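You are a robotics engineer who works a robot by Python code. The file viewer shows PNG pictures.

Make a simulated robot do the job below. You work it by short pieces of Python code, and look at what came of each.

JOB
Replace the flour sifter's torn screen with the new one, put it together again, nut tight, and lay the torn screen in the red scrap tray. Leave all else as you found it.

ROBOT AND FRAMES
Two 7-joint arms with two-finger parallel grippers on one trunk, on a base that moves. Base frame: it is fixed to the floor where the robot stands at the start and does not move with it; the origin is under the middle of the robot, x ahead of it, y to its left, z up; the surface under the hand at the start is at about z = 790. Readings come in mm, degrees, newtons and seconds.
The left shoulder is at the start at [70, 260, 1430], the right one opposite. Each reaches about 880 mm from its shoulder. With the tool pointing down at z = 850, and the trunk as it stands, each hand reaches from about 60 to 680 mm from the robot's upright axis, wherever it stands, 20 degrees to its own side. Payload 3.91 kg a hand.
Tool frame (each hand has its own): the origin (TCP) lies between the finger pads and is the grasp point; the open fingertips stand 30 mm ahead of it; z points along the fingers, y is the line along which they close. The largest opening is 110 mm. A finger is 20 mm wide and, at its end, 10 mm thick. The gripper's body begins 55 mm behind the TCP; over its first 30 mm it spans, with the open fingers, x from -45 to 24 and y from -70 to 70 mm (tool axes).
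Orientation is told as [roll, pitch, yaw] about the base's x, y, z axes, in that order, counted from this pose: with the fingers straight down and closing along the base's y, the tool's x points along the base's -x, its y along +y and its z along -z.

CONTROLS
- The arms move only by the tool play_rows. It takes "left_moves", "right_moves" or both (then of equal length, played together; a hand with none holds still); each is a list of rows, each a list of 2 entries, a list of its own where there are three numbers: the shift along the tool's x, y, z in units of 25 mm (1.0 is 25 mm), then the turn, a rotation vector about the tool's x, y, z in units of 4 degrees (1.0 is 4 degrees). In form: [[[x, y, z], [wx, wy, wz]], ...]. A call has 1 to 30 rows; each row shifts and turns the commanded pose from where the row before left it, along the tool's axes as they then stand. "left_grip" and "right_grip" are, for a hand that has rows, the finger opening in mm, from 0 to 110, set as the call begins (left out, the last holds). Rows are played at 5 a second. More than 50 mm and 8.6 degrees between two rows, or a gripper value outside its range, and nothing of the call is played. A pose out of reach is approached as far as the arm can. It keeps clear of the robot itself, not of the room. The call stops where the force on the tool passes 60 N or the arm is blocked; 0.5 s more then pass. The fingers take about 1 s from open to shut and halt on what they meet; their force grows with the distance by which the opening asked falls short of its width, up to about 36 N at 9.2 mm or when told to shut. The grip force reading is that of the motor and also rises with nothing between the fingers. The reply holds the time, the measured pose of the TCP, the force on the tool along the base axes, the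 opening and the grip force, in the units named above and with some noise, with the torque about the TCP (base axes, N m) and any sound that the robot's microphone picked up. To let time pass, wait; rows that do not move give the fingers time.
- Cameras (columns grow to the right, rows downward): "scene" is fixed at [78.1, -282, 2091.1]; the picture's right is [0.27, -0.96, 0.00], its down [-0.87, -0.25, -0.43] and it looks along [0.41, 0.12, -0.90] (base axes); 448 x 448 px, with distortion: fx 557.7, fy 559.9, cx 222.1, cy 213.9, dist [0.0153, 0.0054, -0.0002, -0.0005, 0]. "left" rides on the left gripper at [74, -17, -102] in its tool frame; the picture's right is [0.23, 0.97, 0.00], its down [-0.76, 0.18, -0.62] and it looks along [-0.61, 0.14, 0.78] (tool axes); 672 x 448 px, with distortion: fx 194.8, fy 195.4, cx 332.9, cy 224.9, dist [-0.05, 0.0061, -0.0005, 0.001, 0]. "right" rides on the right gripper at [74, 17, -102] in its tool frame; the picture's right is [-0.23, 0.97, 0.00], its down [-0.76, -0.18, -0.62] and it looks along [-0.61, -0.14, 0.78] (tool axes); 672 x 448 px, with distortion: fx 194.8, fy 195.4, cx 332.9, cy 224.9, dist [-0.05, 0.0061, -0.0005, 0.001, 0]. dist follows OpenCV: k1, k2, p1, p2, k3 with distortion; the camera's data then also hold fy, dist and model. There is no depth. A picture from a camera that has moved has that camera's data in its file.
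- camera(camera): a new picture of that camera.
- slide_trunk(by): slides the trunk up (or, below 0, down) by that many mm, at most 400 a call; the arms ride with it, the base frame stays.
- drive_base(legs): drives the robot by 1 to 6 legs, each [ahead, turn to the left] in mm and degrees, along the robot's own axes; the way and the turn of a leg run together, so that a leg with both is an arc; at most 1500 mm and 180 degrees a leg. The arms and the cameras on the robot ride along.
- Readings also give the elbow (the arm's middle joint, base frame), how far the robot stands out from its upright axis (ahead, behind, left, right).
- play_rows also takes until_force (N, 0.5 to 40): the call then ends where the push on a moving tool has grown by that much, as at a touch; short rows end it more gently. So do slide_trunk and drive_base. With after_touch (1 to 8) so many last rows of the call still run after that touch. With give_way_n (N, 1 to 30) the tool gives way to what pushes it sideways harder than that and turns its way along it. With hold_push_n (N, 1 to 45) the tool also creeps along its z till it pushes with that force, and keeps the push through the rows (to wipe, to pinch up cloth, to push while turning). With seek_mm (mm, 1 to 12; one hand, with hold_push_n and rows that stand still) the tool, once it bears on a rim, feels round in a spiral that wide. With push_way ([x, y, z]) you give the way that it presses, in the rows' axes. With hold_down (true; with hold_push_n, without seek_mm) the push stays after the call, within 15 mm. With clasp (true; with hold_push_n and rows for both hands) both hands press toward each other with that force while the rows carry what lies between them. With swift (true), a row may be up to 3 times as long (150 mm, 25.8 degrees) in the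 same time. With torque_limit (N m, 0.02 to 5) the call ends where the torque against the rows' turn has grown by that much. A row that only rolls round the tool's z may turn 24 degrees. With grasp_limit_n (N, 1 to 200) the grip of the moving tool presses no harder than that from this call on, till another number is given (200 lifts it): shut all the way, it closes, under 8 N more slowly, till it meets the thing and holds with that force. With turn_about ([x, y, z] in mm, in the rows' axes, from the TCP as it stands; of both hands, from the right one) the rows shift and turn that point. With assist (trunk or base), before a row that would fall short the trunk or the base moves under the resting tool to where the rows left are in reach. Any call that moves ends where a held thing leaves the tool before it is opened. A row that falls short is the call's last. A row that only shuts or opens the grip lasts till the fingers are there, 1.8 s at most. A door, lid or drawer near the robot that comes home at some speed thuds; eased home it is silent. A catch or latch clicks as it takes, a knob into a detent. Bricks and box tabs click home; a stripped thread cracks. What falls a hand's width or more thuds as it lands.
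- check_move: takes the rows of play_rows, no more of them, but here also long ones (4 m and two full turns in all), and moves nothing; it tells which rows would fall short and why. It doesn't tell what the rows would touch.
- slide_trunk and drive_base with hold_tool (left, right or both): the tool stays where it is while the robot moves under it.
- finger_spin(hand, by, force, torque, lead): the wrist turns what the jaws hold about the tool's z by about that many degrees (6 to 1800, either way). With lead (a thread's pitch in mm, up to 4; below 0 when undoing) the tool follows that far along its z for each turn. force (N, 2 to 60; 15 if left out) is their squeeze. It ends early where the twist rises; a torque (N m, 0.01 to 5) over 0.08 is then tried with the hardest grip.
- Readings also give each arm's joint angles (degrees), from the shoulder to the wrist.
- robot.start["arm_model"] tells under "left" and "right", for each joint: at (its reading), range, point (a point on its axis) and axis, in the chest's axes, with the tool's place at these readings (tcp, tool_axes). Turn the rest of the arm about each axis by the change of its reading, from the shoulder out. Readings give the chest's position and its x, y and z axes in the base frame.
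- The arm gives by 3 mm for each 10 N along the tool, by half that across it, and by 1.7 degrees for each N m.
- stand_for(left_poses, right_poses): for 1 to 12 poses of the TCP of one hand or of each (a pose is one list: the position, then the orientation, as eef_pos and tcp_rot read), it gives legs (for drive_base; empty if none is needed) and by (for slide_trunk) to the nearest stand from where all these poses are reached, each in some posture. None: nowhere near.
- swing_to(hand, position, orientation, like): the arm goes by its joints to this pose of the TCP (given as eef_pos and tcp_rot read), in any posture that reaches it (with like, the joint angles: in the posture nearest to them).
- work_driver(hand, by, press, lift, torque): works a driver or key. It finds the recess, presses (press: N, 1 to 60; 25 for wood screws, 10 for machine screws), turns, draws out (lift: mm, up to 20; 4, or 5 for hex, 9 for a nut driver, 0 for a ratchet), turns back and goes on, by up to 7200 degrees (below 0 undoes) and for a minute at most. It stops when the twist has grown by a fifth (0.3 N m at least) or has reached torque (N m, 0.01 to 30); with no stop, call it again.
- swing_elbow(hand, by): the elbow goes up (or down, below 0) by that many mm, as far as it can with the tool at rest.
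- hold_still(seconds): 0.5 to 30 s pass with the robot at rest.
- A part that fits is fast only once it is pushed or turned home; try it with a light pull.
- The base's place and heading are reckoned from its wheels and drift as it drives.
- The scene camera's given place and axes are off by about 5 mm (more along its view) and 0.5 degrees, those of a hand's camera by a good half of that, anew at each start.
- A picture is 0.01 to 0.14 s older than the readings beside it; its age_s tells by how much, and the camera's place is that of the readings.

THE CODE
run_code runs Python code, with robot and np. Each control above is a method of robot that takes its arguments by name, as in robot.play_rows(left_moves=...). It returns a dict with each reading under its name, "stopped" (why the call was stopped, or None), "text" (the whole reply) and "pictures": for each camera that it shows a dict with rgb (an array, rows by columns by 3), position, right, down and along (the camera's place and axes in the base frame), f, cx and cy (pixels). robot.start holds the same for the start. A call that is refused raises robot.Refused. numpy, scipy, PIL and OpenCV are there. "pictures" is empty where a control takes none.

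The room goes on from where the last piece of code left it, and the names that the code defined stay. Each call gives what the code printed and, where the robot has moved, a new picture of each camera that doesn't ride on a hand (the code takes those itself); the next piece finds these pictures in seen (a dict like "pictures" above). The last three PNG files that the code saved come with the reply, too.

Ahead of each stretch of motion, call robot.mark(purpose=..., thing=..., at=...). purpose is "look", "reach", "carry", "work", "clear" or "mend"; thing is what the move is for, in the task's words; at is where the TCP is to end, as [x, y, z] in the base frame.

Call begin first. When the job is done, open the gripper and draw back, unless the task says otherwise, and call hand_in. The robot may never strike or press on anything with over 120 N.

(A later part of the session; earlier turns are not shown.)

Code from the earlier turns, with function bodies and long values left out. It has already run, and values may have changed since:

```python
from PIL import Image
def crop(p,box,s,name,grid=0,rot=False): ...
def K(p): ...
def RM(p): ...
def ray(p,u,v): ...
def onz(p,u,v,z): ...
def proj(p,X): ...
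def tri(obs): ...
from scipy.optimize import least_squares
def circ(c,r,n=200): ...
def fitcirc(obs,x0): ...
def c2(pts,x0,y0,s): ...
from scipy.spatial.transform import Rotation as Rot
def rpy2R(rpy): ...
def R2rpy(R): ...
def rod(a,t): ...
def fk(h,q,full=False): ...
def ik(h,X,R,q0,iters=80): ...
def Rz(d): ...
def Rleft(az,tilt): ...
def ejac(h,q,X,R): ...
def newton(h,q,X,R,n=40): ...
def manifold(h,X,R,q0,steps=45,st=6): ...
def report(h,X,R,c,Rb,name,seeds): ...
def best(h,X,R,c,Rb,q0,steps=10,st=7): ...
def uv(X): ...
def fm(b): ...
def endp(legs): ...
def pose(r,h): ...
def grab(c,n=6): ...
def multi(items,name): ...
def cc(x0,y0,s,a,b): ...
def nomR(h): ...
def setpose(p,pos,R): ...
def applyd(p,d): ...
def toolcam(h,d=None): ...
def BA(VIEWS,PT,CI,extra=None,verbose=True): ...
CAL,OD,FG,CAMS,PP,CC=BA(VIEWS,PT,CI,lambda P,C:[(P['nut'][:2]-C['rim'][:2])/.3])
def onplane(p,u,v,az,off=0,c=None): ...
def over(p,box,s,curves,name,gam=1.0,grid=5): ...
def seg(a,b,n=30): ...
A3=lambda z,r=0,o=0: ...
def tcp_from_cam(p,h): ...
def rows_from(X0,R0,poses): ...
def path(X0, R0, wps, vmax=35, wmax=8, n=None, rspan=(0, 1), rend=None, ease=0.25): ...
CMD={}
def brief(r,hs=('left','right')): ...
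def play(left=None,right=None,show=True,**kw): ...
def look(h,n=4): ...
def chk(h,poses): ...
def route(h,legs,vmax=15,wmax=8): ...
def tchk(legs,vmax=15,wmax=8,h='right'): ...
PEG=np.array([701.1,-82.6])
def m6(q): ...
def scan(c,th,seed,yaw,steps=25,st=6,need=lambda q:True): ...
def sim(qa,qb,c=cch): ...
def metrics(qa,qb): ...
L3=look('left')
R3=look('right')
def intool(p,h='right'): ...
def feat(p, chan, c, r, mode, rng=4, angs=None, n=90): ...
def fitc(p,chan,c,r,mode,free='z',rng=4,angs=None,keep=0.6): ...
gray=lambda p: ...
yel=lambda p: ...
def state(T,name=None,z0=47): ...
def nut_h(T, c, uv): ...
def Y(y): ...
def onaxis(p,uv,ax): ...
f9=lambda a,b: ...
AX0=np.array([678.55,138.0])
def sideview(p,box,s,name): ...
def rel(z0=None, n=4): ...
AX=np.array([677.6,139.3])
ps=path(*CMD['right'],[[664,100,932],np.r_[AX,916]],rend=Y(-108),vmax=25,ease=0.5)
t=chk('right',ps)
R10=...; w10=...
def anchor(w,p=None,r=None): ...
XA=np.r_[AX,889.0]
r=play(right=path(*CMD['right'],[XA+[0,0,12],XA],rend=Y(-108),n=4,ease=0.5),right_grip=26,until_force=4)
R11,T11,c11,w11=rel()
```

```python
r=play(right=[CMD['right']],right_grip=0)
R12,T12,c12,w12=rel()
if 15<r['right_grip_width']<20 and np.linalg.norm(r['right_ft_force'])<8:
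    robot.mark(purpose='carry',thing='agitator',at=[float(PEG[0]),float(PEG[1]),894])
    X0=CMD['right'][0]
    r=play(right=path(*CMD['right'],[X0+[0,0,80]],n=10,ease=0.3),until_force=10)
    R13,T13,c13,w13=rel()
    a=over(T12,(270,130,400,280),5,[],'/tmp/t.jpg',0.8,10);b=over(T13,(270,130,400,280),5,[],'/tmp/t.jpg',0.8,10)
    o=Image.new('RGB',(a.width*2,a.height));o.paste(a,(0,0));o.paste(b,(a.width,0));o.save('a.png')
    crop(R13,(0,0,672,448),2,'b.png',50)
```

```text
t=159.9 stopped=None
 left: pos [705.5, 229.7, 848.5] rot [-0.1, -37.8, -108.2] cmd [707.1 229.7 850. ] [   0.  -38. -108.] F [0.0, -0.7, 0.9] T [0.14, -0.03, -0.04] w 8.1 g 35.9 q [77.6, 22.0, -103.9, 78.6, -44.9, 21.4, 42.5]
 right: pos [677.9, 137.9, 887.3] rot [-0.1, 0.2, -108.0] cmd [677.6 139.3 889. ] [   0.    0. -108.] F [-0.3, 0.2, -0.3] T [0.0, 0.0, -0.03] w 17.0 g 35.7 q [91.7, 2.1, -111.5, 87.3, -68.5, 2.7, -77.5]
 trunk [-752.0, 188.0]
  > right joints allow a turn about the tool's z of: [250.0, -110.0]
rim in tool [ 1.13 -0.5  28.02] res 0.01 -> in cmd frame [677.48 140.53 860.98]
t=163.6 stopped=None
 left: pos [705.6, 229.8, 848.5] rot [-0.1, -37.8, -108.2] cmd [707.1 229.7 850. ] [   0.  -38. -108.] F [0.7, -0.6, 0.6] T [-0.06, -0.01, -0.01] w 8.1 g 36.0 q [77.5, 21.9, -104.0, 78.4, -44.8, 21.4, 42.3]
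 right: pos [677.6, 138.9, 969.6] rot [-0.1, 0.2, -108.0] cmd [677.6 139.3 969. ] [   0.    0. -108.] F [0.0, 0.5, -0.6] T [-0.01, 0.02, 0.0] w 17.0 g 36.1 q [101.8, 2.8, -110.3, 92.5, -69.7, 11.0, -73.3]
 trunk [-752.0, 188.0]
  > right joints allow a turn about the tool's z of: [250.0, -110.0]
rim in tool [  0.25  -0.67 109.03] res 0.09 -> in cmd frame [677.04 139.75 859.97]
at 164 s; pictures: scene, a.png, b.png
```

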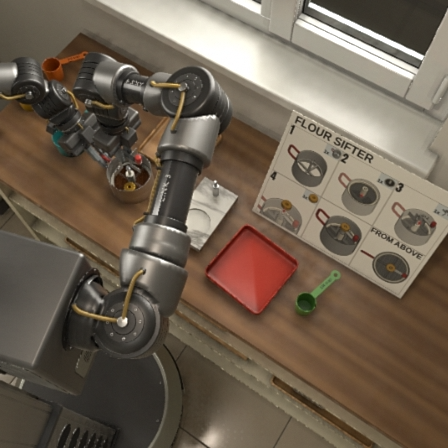

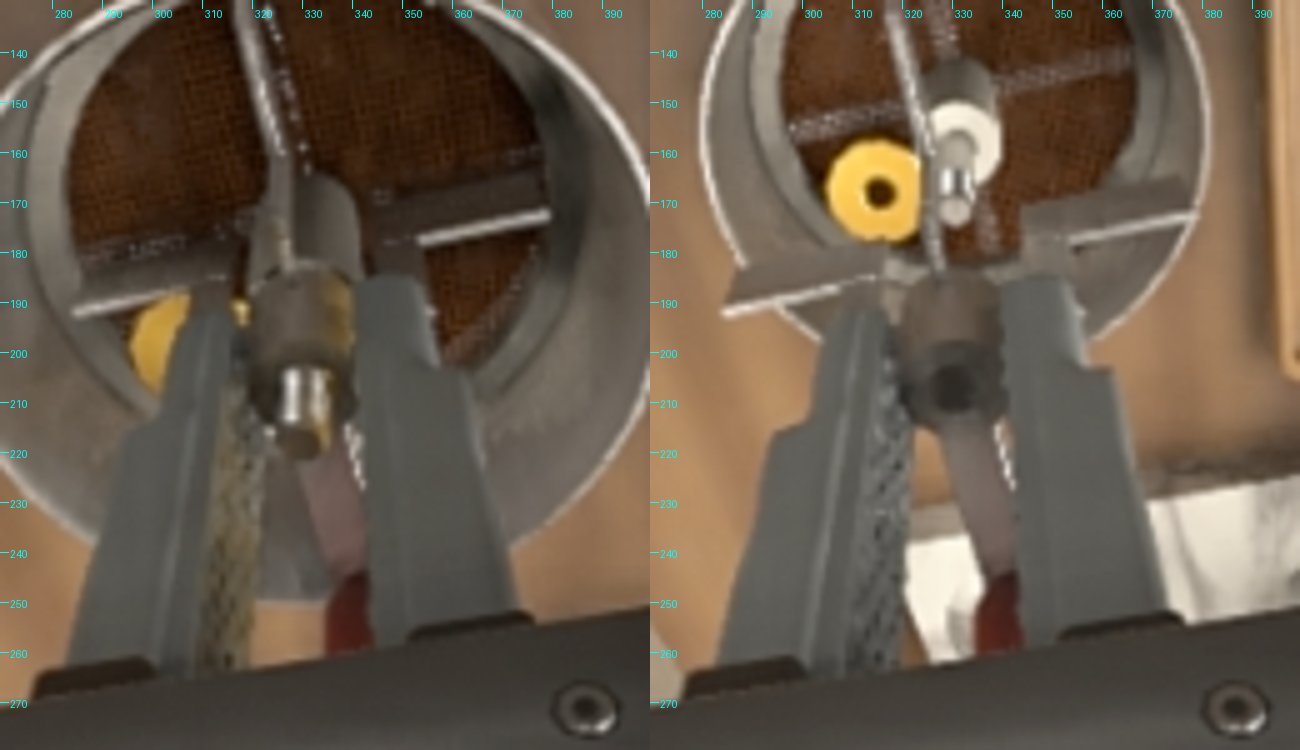

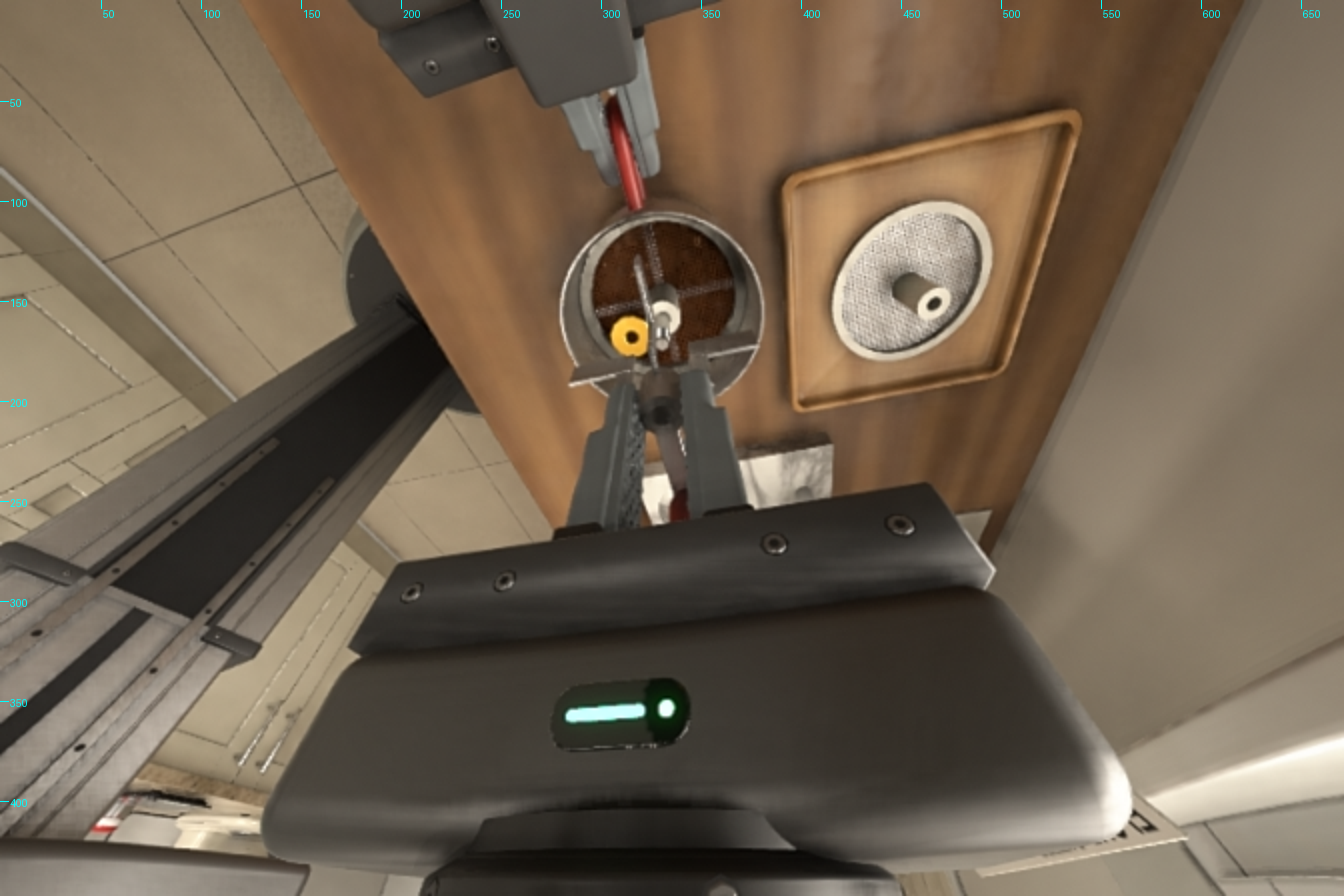

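```python
XP=np.r_[PEG+[-0.9,1.3]-Y(-108)[:2,0]*1.0,950]
ps=path(*CMD['right'],[[682,90,970],[696,-45,966],XP],vmax=36,ease=0.7)
t=chk('right',ps);print(len(ps),t)
if t.startswith('every'):
    r=play(right=ps)
    R14=look('right',6);T14=intool(R14)
    X,R=CMD['right'];g=lambda P:R.T@(np.array(P)-X)
    pg=PEG+[-0.9,1.3]
    over(T14,(290,130,375,225),13,[(circ(g(np.r_[pg,874.8]),3.5,20),'red'),(circ(g(np.r_[pg,851.8]),7,30),'cyan'),(circ(g(np.r_[pg,809.4]),7,30),'lime')],'a.png',0.9,5)
    crop(R14,(150,50,520,300),3,'b.png',20)
```

```text
9 every row is in reach
t=165.8 stopped=None
 left: pos [705.6, 229.7, 848.5] rot [-0.1, -37.8, -108.3] cmd [707.1 229.7 850. ] [   0.  -38. -108.] F [-0.1, 0.2, 1.0] T [0.15, 0.0, -0.03] w 8.1 g 35.6 q [77.6, 22.0, -104.0, 78.6, -44.9, 21.4, 42.3]
 right: pos [701.0, -85.0, 949.9] rot [0.2, -0.1, -108.1] cmd [699.9 -82.3 950. ] [   0.    0. -108.] F [-0.4, -0.6, -1.2] T [0.0, -0.01, -0.03] w 17.0 g 35.6 q [103.3, 31.0, -118.5, 100.3, -66.9, 7.2, -95.0]
 trunk [-752.0, 188.0]
  > right joints allow a turn about the tool's z of: [270.0, -80.0]
at 166 s; pictures: scene, a.png, b.png
```

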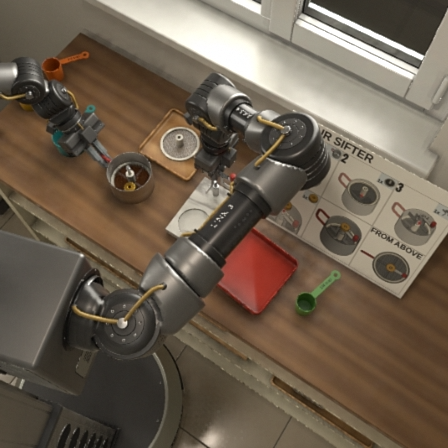

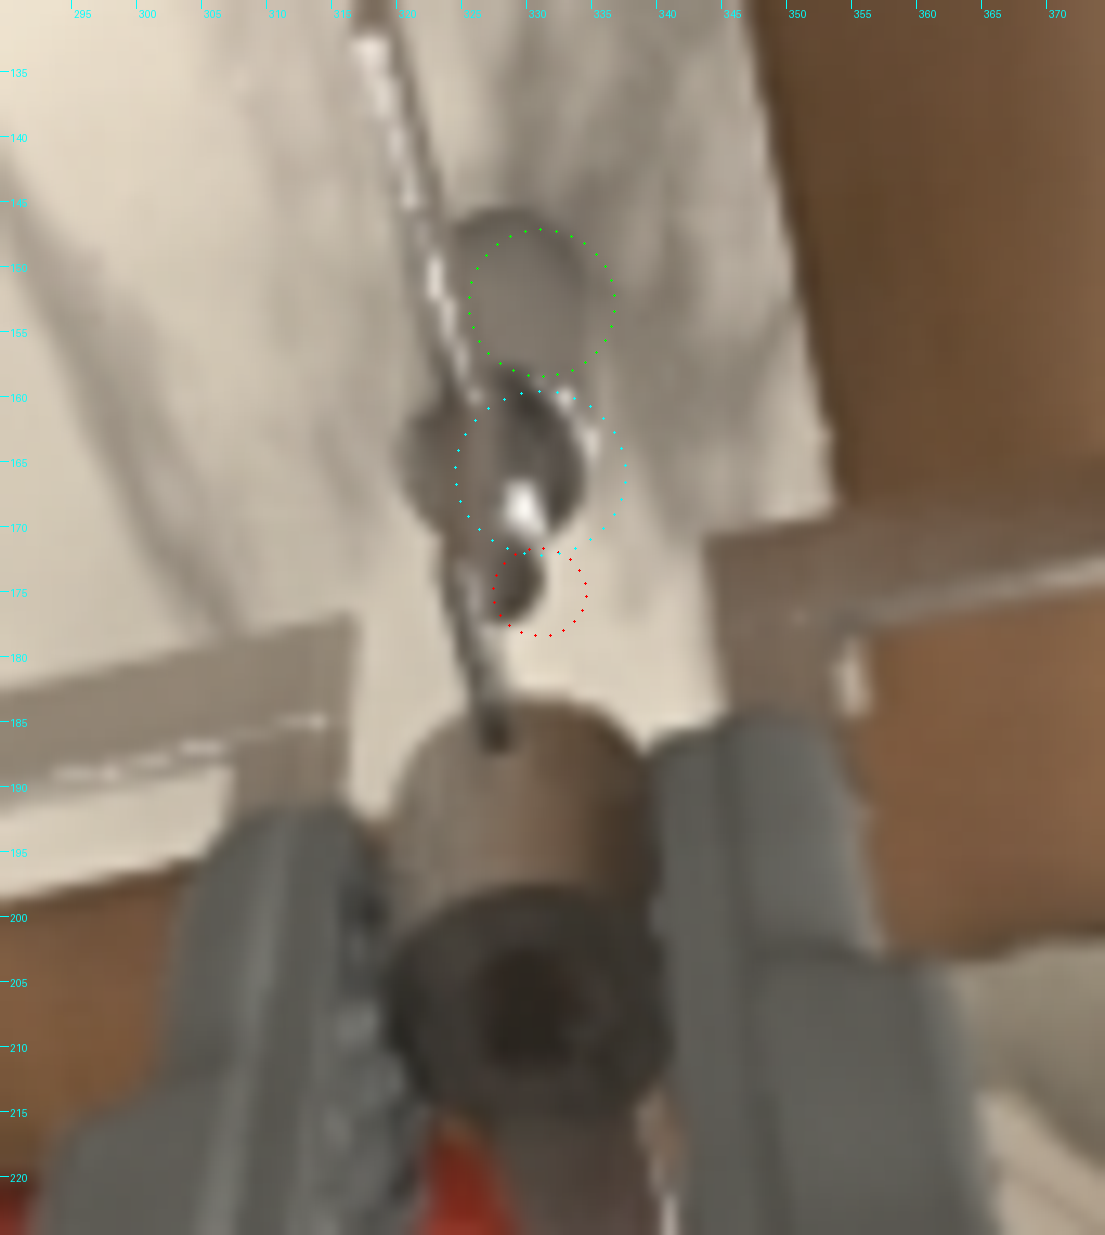

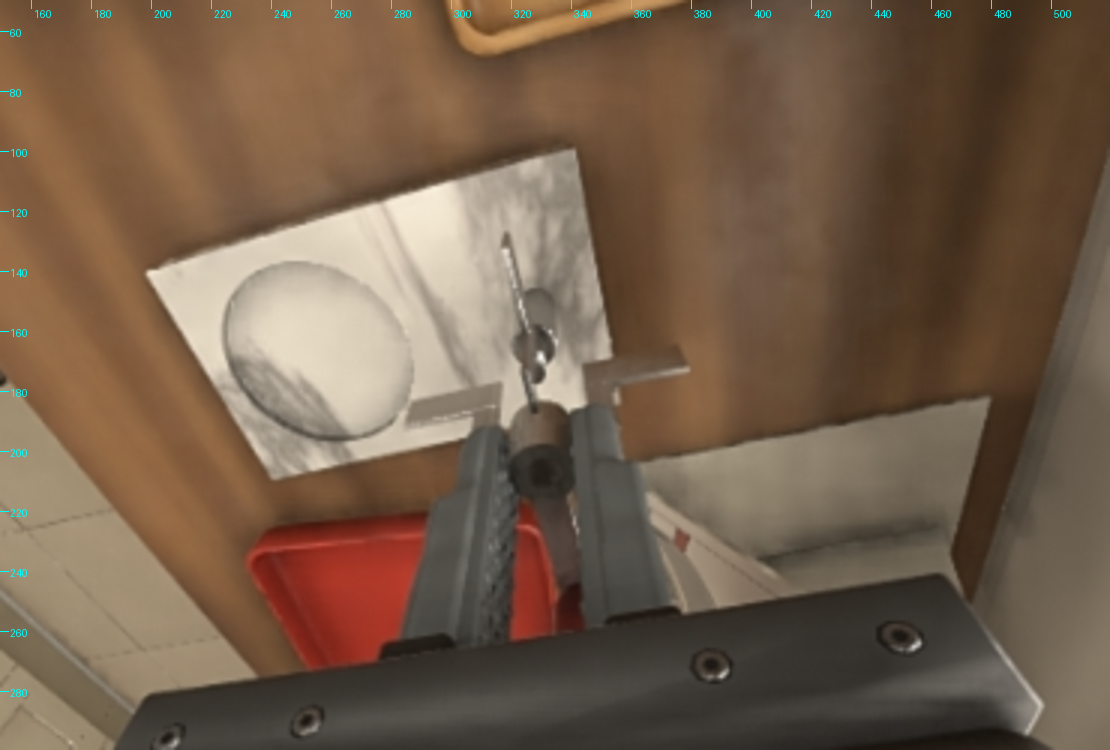

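```python
def marble(T,obs,X,R):
    # pose of the marble rest (shift and turn) in the tool frame from its corners
    def f(x):
        out=[]
        for k,uv_ in obs.items():
            P=PP[k]-np.r_[PEG,0];P=Rz(x[3])@P+np.r_[PEG,0]+x[:3];out.append(proj(T,R.T@(P-X))[0]-uv_)
        return np.concatenate(out)
    s=least_squares(f,np.zeros(4));return s.x,s.fun
X,R=CMD['right']
fb=lambda a,b:cc(150,50,3,a,b);fa=lambda a,b:cc(290,130,13,a,b)
sh,res=marble(T14,{'c1':fb(576,148),'c3':fb(146,271),'c4':fb(272,480),'pegsh':fa(493,462),'pegtop':fa(499,580)},X,R);print(sh,res)
for k in ('pegtop','pegsh'):
    q=R.T@(np.r_[PEG,PP[k][2]]+sh[:3]-X);print(k,q,onz(T14,*(fa(499,580) if k=='pegtop' else fa(493,462)),q[2]))
print('base',fitc(T14,gray(T14),onz(T14,*fa(513,282),141),7,'out_bright',free='r',rng=2,angs=np.arange(-40,110,8),keep=0.9))
print('hub top',fitc(T14,gray(T14),[1.1,-0.5,18.4],9,'out_bright',free='r',rng=2,angs=np.r_[np.arange(-50,50,6),np.arange(200,230,6)],keep=0.9))
print('bore',onz(T14,*fa(530,1010),18.4))
T13b=intool(R13);over(T13b,(305,140,355,225),13,[(circ(c13-[0,0,24.5],3.5,20),'red'),(circ(c13+[0,0,14],10.5,30),'cyan'),(circ([1.1,-0.5,18.4],9,30),'lime'),(circ([1.1,-0.5,42.3],9,30),'lime')],'a.png',0.8,5)
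```

```text
[-2.68  4.2   1.28  0.16] [-0.71  0.27 -0.41 -0.08  0.2  -0.3   0.87  0.04  0.04 -0.02]
pegtop [ 3.21 -2.59 73.92] [ 3.23 -2.6  73.92]
pegsh [ 3.21 -2.59 96.9 ] [ 3.43 -3.43 96.9 ]
base (array([  2.73,  -3.09, 141.  ]), np.float64(8.01490664837221), 0.10315332811858902, 17)
hub top (array([ 0.94, -0.29, 18.4 ]), np.float64(8.608691985078368), 0.07884673580978507, 19)
bore [ 1.21 -0.35 18.4 ]
at 166 s; pictures: a.png
```

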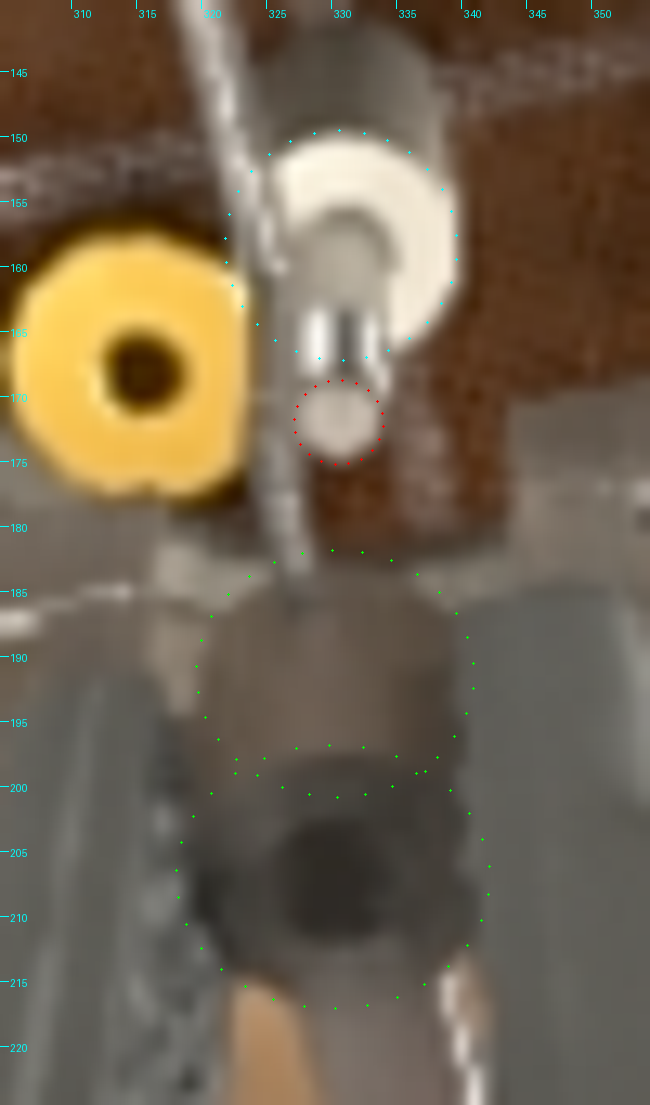

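```python
X,R=CMD['right']
X1=X+R@np.array([2.6,-2.35,0])
ps=path(X,R,[X1-[0,0,14]],n=2,ease=0)+[(X1-[0,0,d],R) for d in (19,24,28,31,34,37,41,45,49,52,54,56,58,60)]
r=play(right=ps,until_force=3)
R15=look('right',6);T15=intool(R15)
crop(R15,(130,50,520,300),3,'b.png',20);over(T15,(290,150,375,245),11,[],'a.png',0.8,5)
```

```text
t=168.2 stopped=stopped in row 9 (right hand): the force on the tool changed by as much as was asked; the commanded pose now lies on the row's line, as far along as the tool got
 left: pos [705.4, 229.5, 848.5] rot [-0.1, -37.8, -108.3] cmd [707.1 229.7 850. ] [   0.  -38. -108.] F [-0.2, -1.6, 0.8] T [0.11, 0.0, 0.0] w 8.1 g 35.8 q [77.6, 22.0, -104.0, 78.6, -44.9, 21.4, 42.4]
 right: pos [697.9, -80.1, 916.9] rot [0.2, -0.1, -108.1] cmd [697.9 -80.1 916.9] [   0.2   -0.1 -108.1] F [1.2, 0.7, -0.3] T [-0.02, -0.03, 0.01] w 17.0 g 35.8 q [99.4, 30.2, -119.0, 99.0, -64.9, 4.2, -95.2]
 trunk [-750.0, 190.0]
  > right joints allow a turn about the tool's z of: [270.0, -80.0]
  > stopped in row 9 (right hand): the force on the tool changed by as much as was asked; the commanded pose now lies on the row's line, as far along as the tool got
at 168 s; pictures: scene, b.png, a.png
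```

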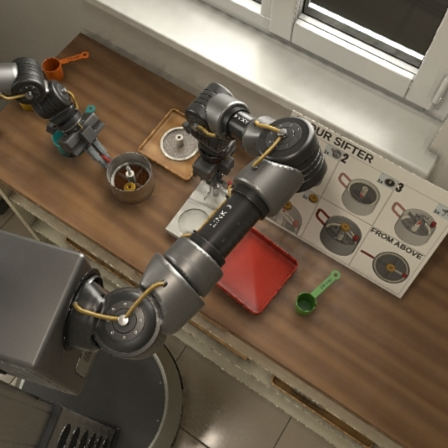

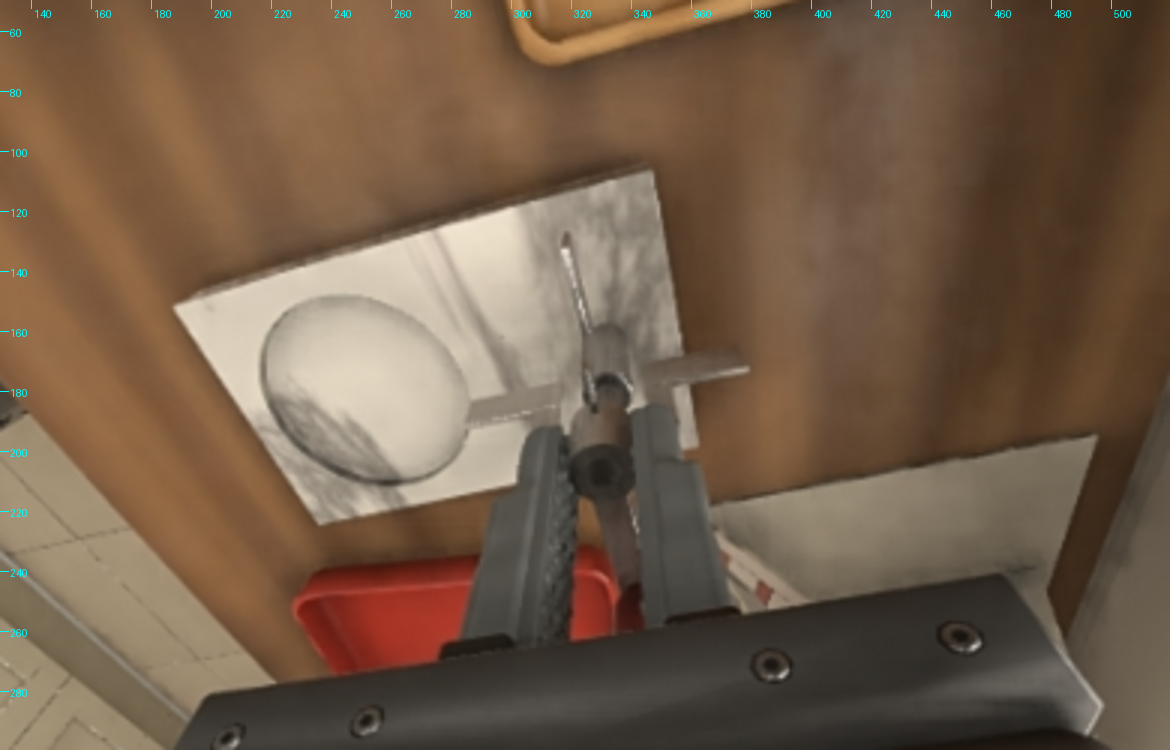

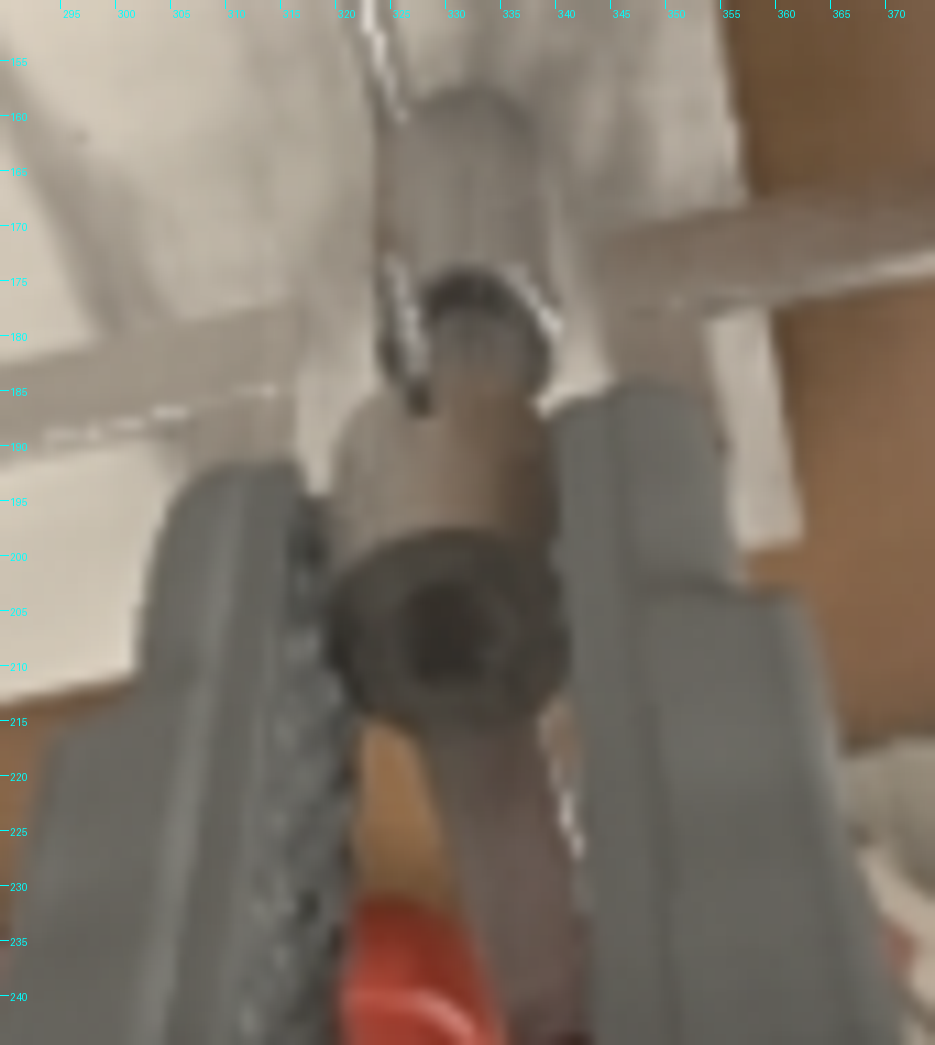

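```python
X,R=CMD['right']
fb=lambda a,b:cc(130,50,3,a,b);fa=lambda a,b:cc(290,150,11,a,b)
sh,res=marble(T15,{'c1':fb(653,170),'c3':fb(173,305),'c4':fb(319,525),'c2':fa(805,540)},X,R);print(sh,res)
for k in ('pegtop','pegsh'):
    q=R.T@(np.r_[PEG,PP[k][2]]+sh[:3]-X);print(k,q)
print('shoulder',fitc(T15,gray(T15),onz(T15,*fa(465,355),q[2]),8,'out_bright',free='r',rng=2,angs=np.r_[np.arange(-20,100,6),np.arange(260,290,6)],keep=0.9))
print('base',fitc(T15,gray(T15),onz(T15,*fa(465,165),q[2]+42.4),8,'out_bright',free='r',rng=2,angs=np.arange(-40,110,8),keep=0.9))
print('hub top',fitc(T15,gray(T15),[1.1,-0.5,18.4],9,'out_bright',free='r',rng=2,angs=np.r_[np.arange(-50,50,6),np.arange(200,230,6)],keep=0.9))
print('force in tool',R.T@np.array(r['right_ft_force']))
```

```text
[-1.43  1.1   0.57  0.18] [ 0.06 -0.04 -0.19  0.07  0.28 -0.19 -0.12  0.14]
pegtop [-0.71  1.97 41.54]
pegsh [-0.67  1.89 64.53]
shoulder (array([-0.53,  0.02, 64.53]), np.float64(7.211650224942527), 0.09871430982099527, 22)
base (array([  0.19,   1.06, 106.93]), np.float64(7.250485130840378), 0.10311295244991392, 17)
hub top (array([ 0.76, -0.22, 18.4 ]), np.float64(8.758903799254549), 0.06182493814088552, 19)
force in tool [1.04 0.92 0.3 ]
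at 168 s; pictures: none, as the robot has not moved
```

```python
X,R=CMD['right']
X1=X+R@np.array([-0.6,1.2,0])
ps=[(X1+[0,0,0.3],R)]+[(X1-[0,0,d],R) for d in (1,3,6,10,14,18,21,23,25,27)]
r=play(right=ps,until_force=5)
R15=look('right',6);T15=intool(R15)
over(T15,(290,150,375,245),11,[],'a.png',0.8,5)
```

```text
t=169.8 stopped=stopped in row 5 (right hand): the force on the tool changed by as much as was asked; the commanded pose now lies on the row's line, as far along as the tool got
 left: pos [705.4, 229.6, 848.5] rot [-0.1, -37.8, -108.3] cmd [707.1 229.7 850. ] [   0.  -38. -108.] F [0.2, 0.0, 0.4] T [0.13, -0.03, 0.04] w 8.1 g 36.2 q [77.6, 22.0, -104.0, 78.6, -44.9, 21.4, 42.3]
 right: pos [698.3, -81.9, 914.2] rot [0.2, -0.2, -108.2] cmd [698.3 -81.9 914.2] [   0.2   -0.2 -108.2] F [-0.1, -1.0, -0.7] T [-0.03, 0.03, -0.01] w 17.0 g 35.9 q [99.1, 30.2, -119.1, 98.7, -64.9, 4.0, -95.4]
 trunk [-750.0, 190.0]
  > right joints allow a turn about the tool's z of: [270.0, -80.0]
  > stopped in row 5 (right hand): the force on the tool changed by as much as was asked; the commanded pose now lies on the row's line, as far along as the tool got
at 170 s; pictures: scene, a.png
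```

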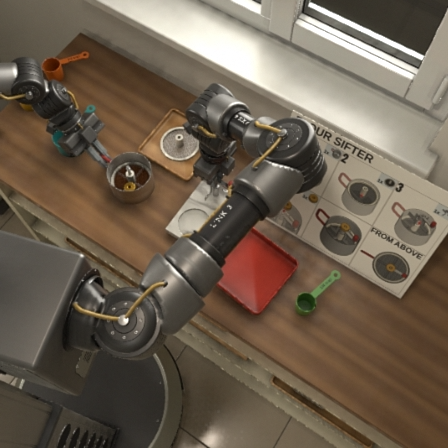

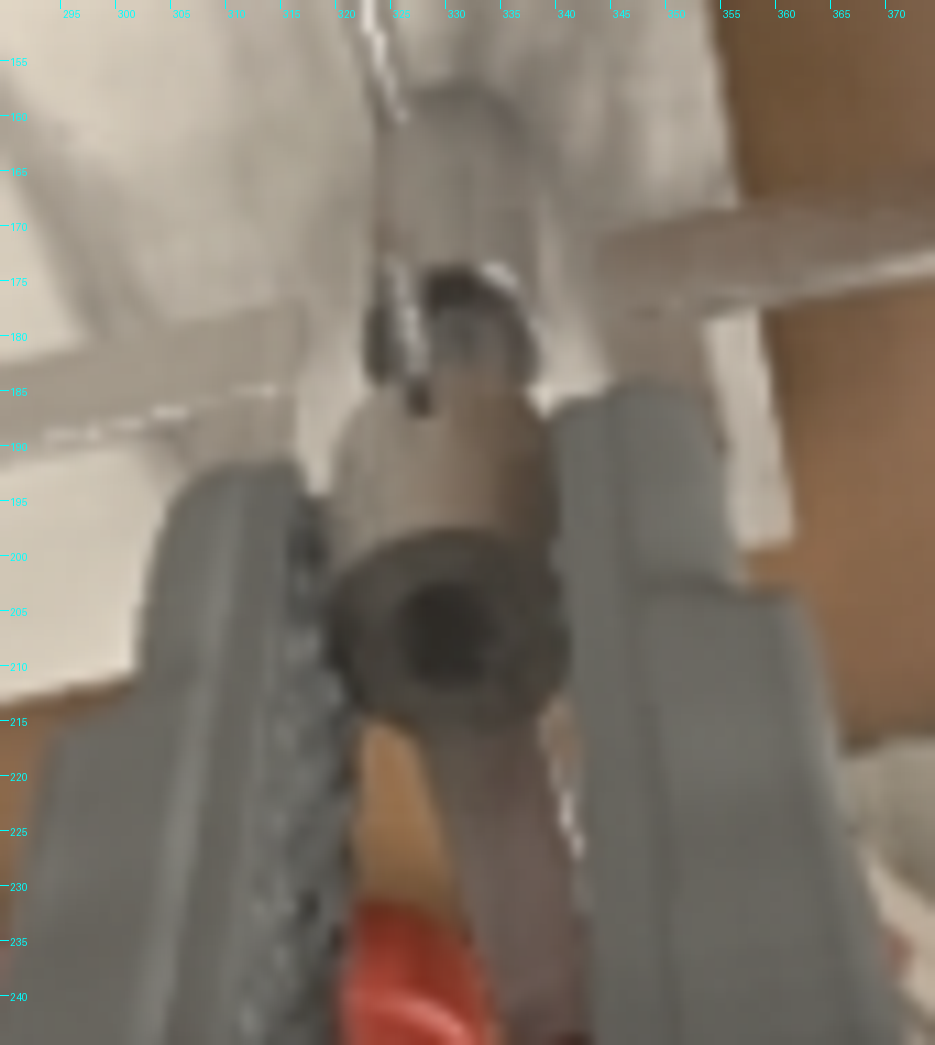

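```python
r=play(right=[CMD['right']]*3,hold_push_n=6,seek_mm=3)
R15=look('right',6);T15=intool(R15)
over(T15,(290,150,375,245),11,[],'a.png',0.8,5);crop(R15,(130,50,520,300),3,'b.png',20)
```

```text
t=174.7 stopped=stopped in row 3 (right hand): it sank and bears again, or is held from two sides; the commanded pose is now the measured one
 left: pos [705.2, 229.7, 848.5] rot [-0.1, -37.8, -108.3] cmd [707.1 229.7 850. ] [   0.  -38. -108.] F [-1.0, -0.7, 0.5] T [0.11, 0.02, 0.02] w 8.1 g 35.8 q [77.6, 22.0, -104.0, 78.6, -44.9, 21.4, 42.3]
 right: pos [698.3, -82.1, 893.7] rot [0.1, 0.0, -108.1] cmd [698.3 -82.1 893.7] [   0.1    0.  -108.1] F [-0.9, -0.5, 0.1] T [-0.01, 0.02, 0.02] w 17.0 g 35.6 q [96.6, 30.0, -119.5, 97.2, -63.3, 2.4, -96.6]
 trunk [-750.0, 190.0]
  > right joints allow a turn about the tool's z of: [270.0, -80.0]
  > the right tool went since the first touch: [-0.4, -0.6, -11.5]
  > stopped in row 3 (right hand): it sank and bears again, or is held from two sides; the commanded pose is now the measured one
at 175 s; pictures: scene, a.png, b.png
```

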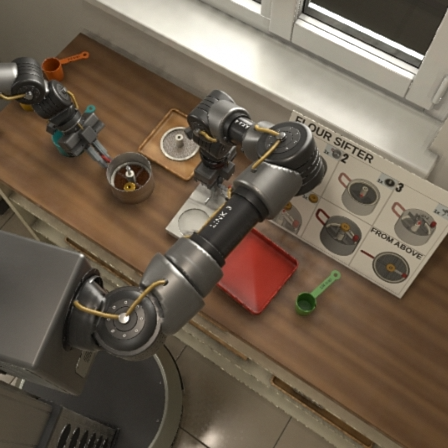

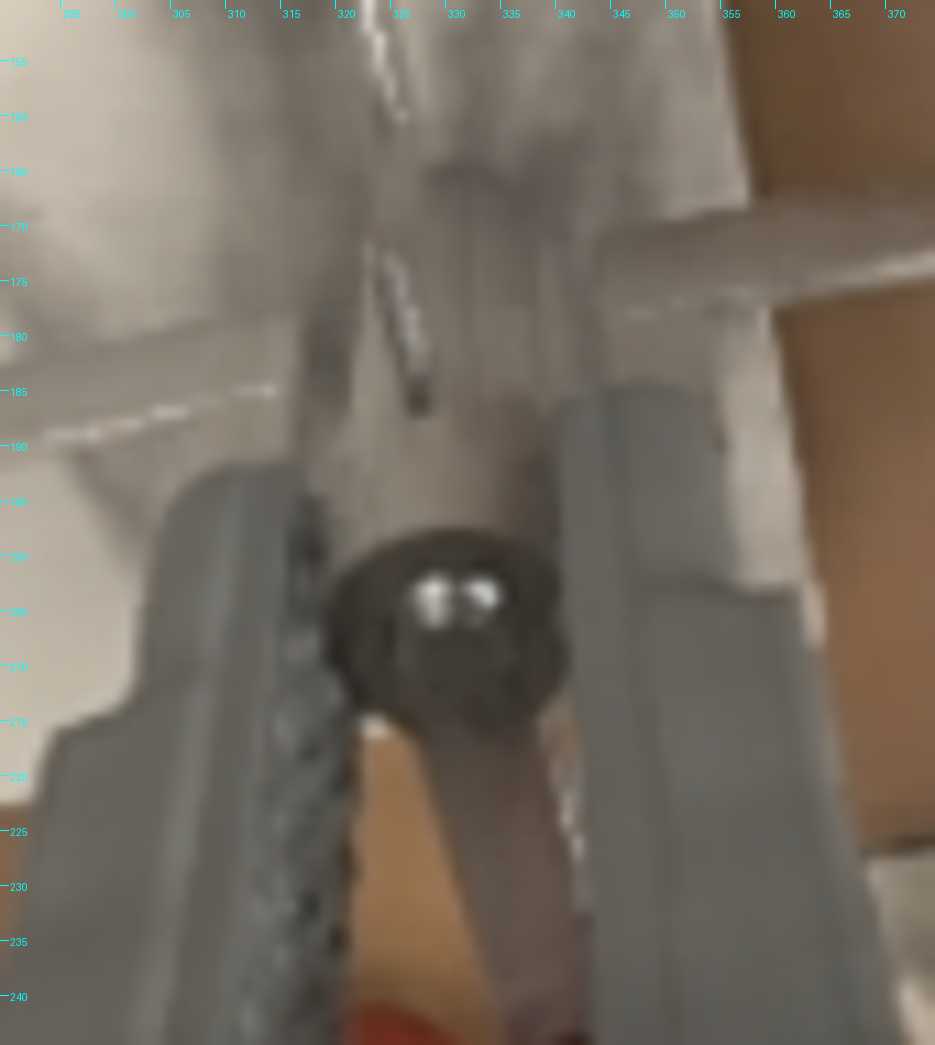

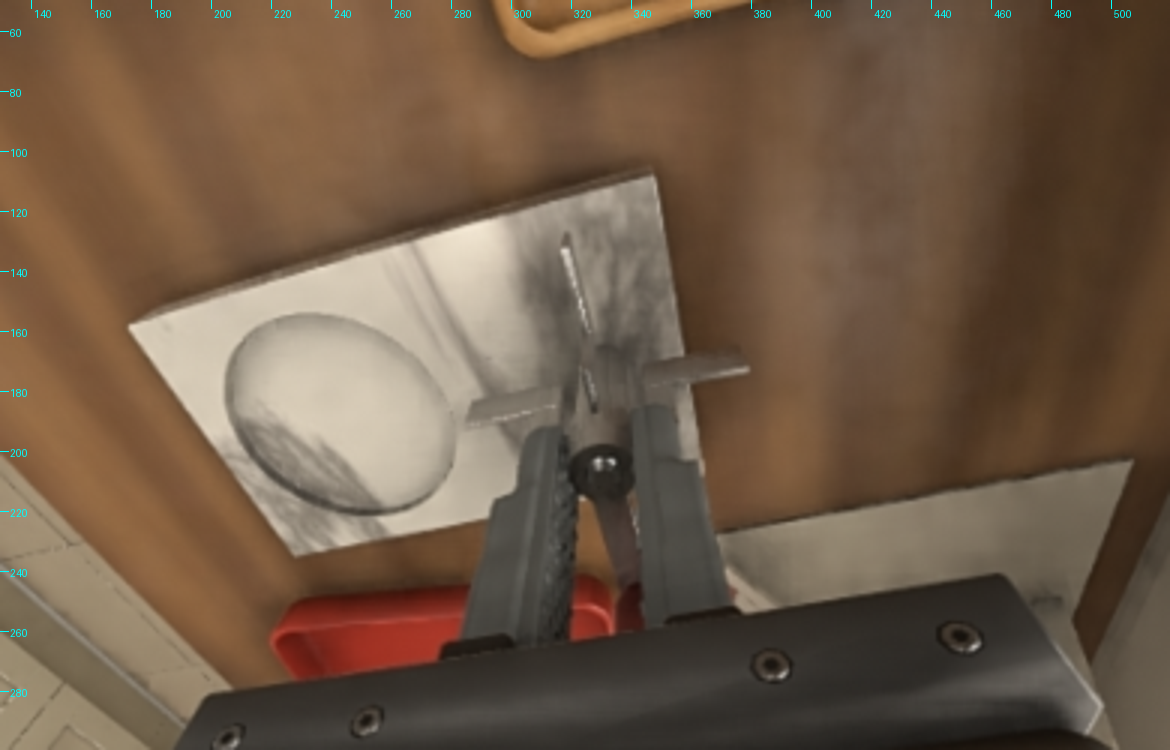

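```python
XPEG=CMD['right'][0].copy();TPEG=T15
robot.mark(purpose='clear',thing='agitator',at=[float(v) for v in XPEG+[0,0,28]])
r=play(right=[CMD['right']],right_grip=33,show=False);print(r['right_grip_width'],r['right_ft_force'])
RS=Y(-168)
robot.mark(purpose='reach',thing='torn screen',at=[float(AX[0]),float(AX[1]),854])
ps=path(*CMD['right'],[XPEG+[0,0,24]],n=2,ease=0,rend=Y(-108));X1=ps[-1]
ps+=path(*X1,[XPEG+[-3,25,40],[683,85,936],np.r_[AX,921]],rend=RS,vmax=36,ease=0.5)
t=chk('right',ps+path(*ps[-1],[np.r_[AX,854]],n=4));print(len(ps),t)
if t.startswith('every'):
    r=play(right=ps)
    R16,T16,c16,w16=rel()
    over(T16,(250,100,420,270),7,[(circ(c16,55.9,100),'lime'),(circ(c16+[0,0,14],10.5,40),'cyan'),(circ(c16-[0,0,24.5],3.5,20),'red')],'a.png',0.8,10)
    crop(R16,(0,0,672,448),2,'b.png',50)
```

```text
32.7 [-0.5, -1.1, 0.3]
12 every row is in reach
t=178.4 stopped=None
 left: pos [705.5, 229.8, 848.5] rot [-0.1, -37.8, -108.3] cmd [707.1 229.7 850. ] [   0.  -38. -108.] F [-0.2, 0.5, 0.0] T [-0.11, -0.05, 0.02] w 8.1 g 36.1 q [77.8, 22.1, -103.8, 79.0, -45.1, 21.3, 42.6]
 right: pos [676.7, 140.1, 920.0] rot [0.2, 0.0, -167.8] cmd [677.6 139.3 921. ] [   0.    0. -168.] F [-0.1, -0.2, 0.6] T [-0.02, 0.0, -0.01] w 32.7 g 0.1 q [96.5, 1.7, -112.0, 89.8, -68.5, 6.7, -15.2]
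 trunk [-750.0, 190.0]
  > right joints allow a turn about the tool's z of: [190.0, -170.0]
rim in tool [ 0.08 -0.26 59.46] res 0.09 -> in cmd frame [677.62 139.57 861.54]
at 178 s; pictures: scene, a.png, b.png
```

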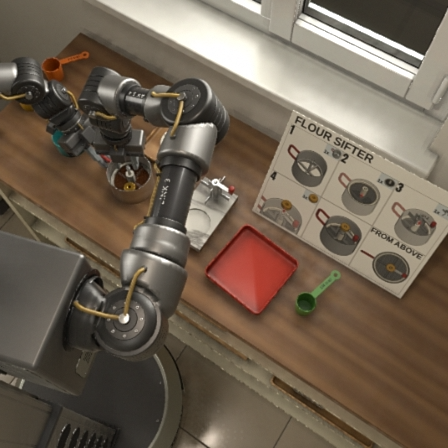

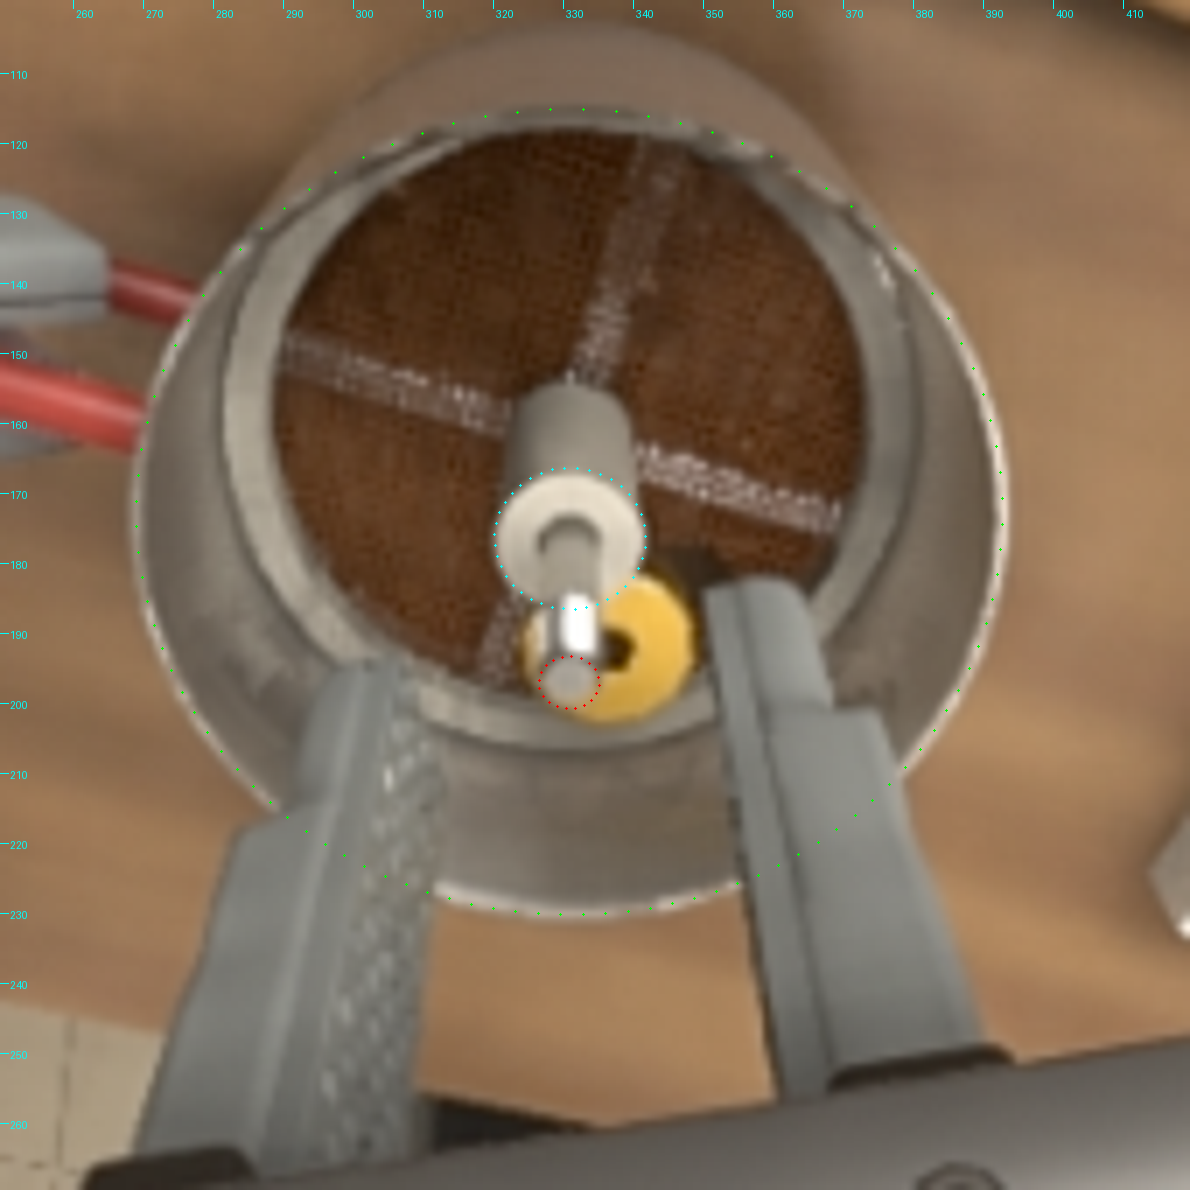

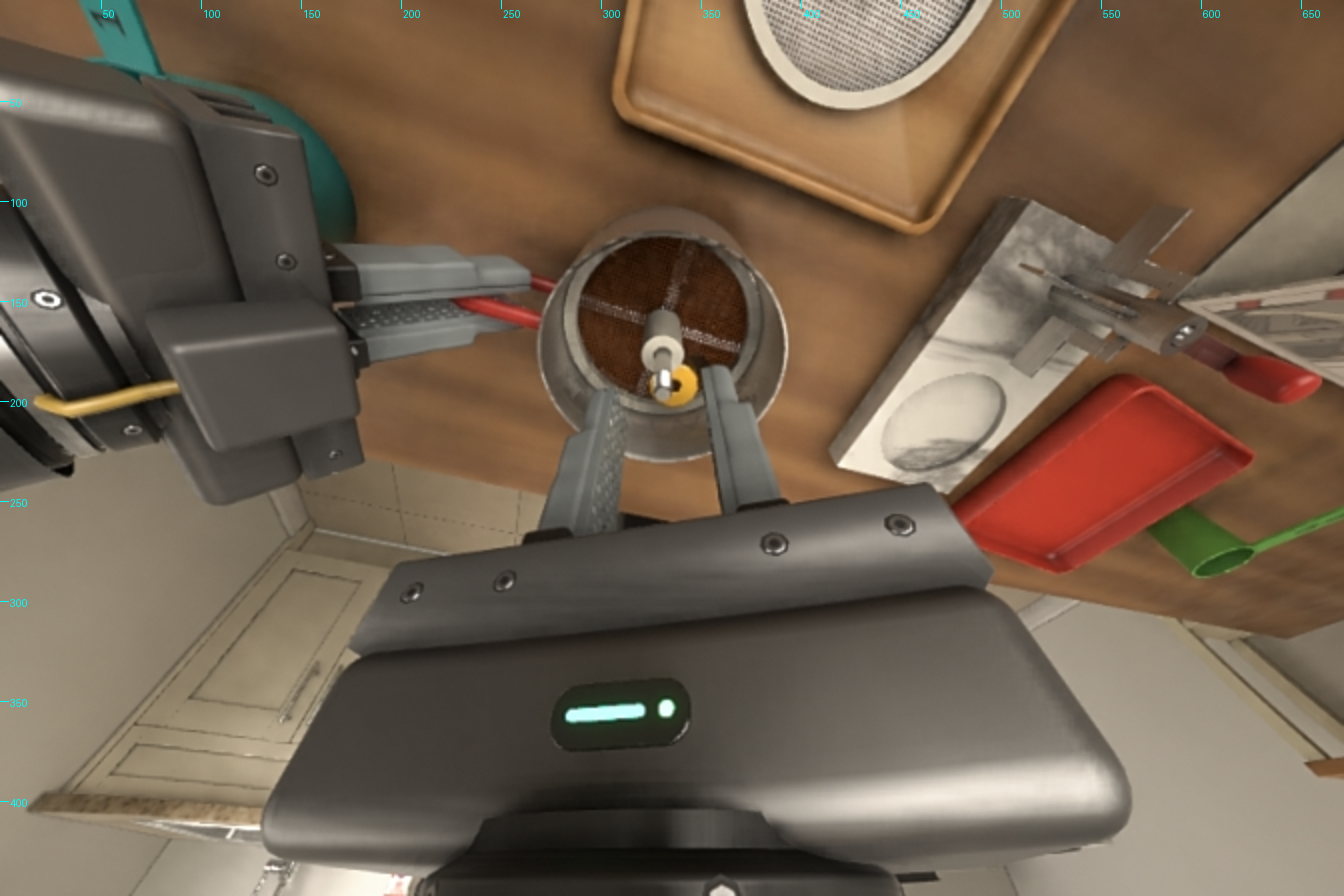

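```python
anchor(w16,R16,r)
XS=np.r_[AX,856.5]
ps=path(*CMD['right'],[np.r_[AX,875]],rend=RS,n=3,ease=0.3)
r=play(right=ps,show=False)
r=play(right=path(*CMD['right'],[XS],n=4,ease=0.2),until_force=4,right_grip=29)
if not r['stopped']:
    r=play(right=[CMD['right']],right_grip=0)
R17,T17,c17,w17=rel()
over(T17,(230,110,440,290),6,[(circ(c17,55.9,100),'lime'),(circ(c17+[0,0,14],10.2,40),'cyan'),(circ(c17+[0,0,48],53,100),'yellow')],'a.png',0.8,10)
```

```text
rot resid [-0.21  0.01  0.08]
t=180.8 stopped=None
 left: pos [705.5, 229.8, 848.5] rot [0.0, -37.8, -108.3] cmd [707.1 229.7 850. ] [   0.  -38. -108.] F [0.1, -0.6, -0.6] T [0.16, -0.06, -0.03] w 8.1 g 35.8 q [77.8, 22.1, -103.8, 78.9, -45.1, 21.4, 42.6]
 right: pos [677.5, 139.3, 857.7] rot [-0.1, 0.1, -167.9] cmd [677.6 139.3 856.5] [   0.    0. -168.] F [0.2, 0.2, -0.1] T [-0.02, 0.01, -0.05] w 29.0 g 0.1 q [89.9, 0.7, -115.3, 84.7, -64.7, 2.2, -18.5]
 trunk [-750.0, 190.0]
  > right joints allow a turn about the tool's z of: [200.0, -170.0]
t=181.4 stopped=None
 left: pos [705.5, 229.7, 848.5] rot [-0.1, -37.8, -108.2] cmd [707.1 229.7 850. ] [   0.  -38. -108.] F [0.3, 1.1, -0.6] T [-0.24, 0.05, 0.05] w 8.1 g 35.9 q [77.8, 22.1, -103.8, 78.9, -45.1, 21.4, 42.6]
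 right: pos [677.6, 139.4, 857.7] rot [-0.1, 0.1, -167.9] cmd [677.6 139.3 856.5] [   0.    0. -168.] F [0.0, -0.2, 1.1] T [0.0, -0.09, 0.03] w 19.3 g 36.1 q [89.9, 0.6, -115.3, 84.7, -64.7, 2.2, -18.6]
 trunk [-750.0, 190.0]
  > right joints allow a turn about the tool's z of: [200.0, -170.0]
rim in tool [-1.25 -0.68 -2.7 ] res 0.06 -> in cmd frame [676.23 139.71 859.2 ]
at 181 s; pictures: scene, a.png
```

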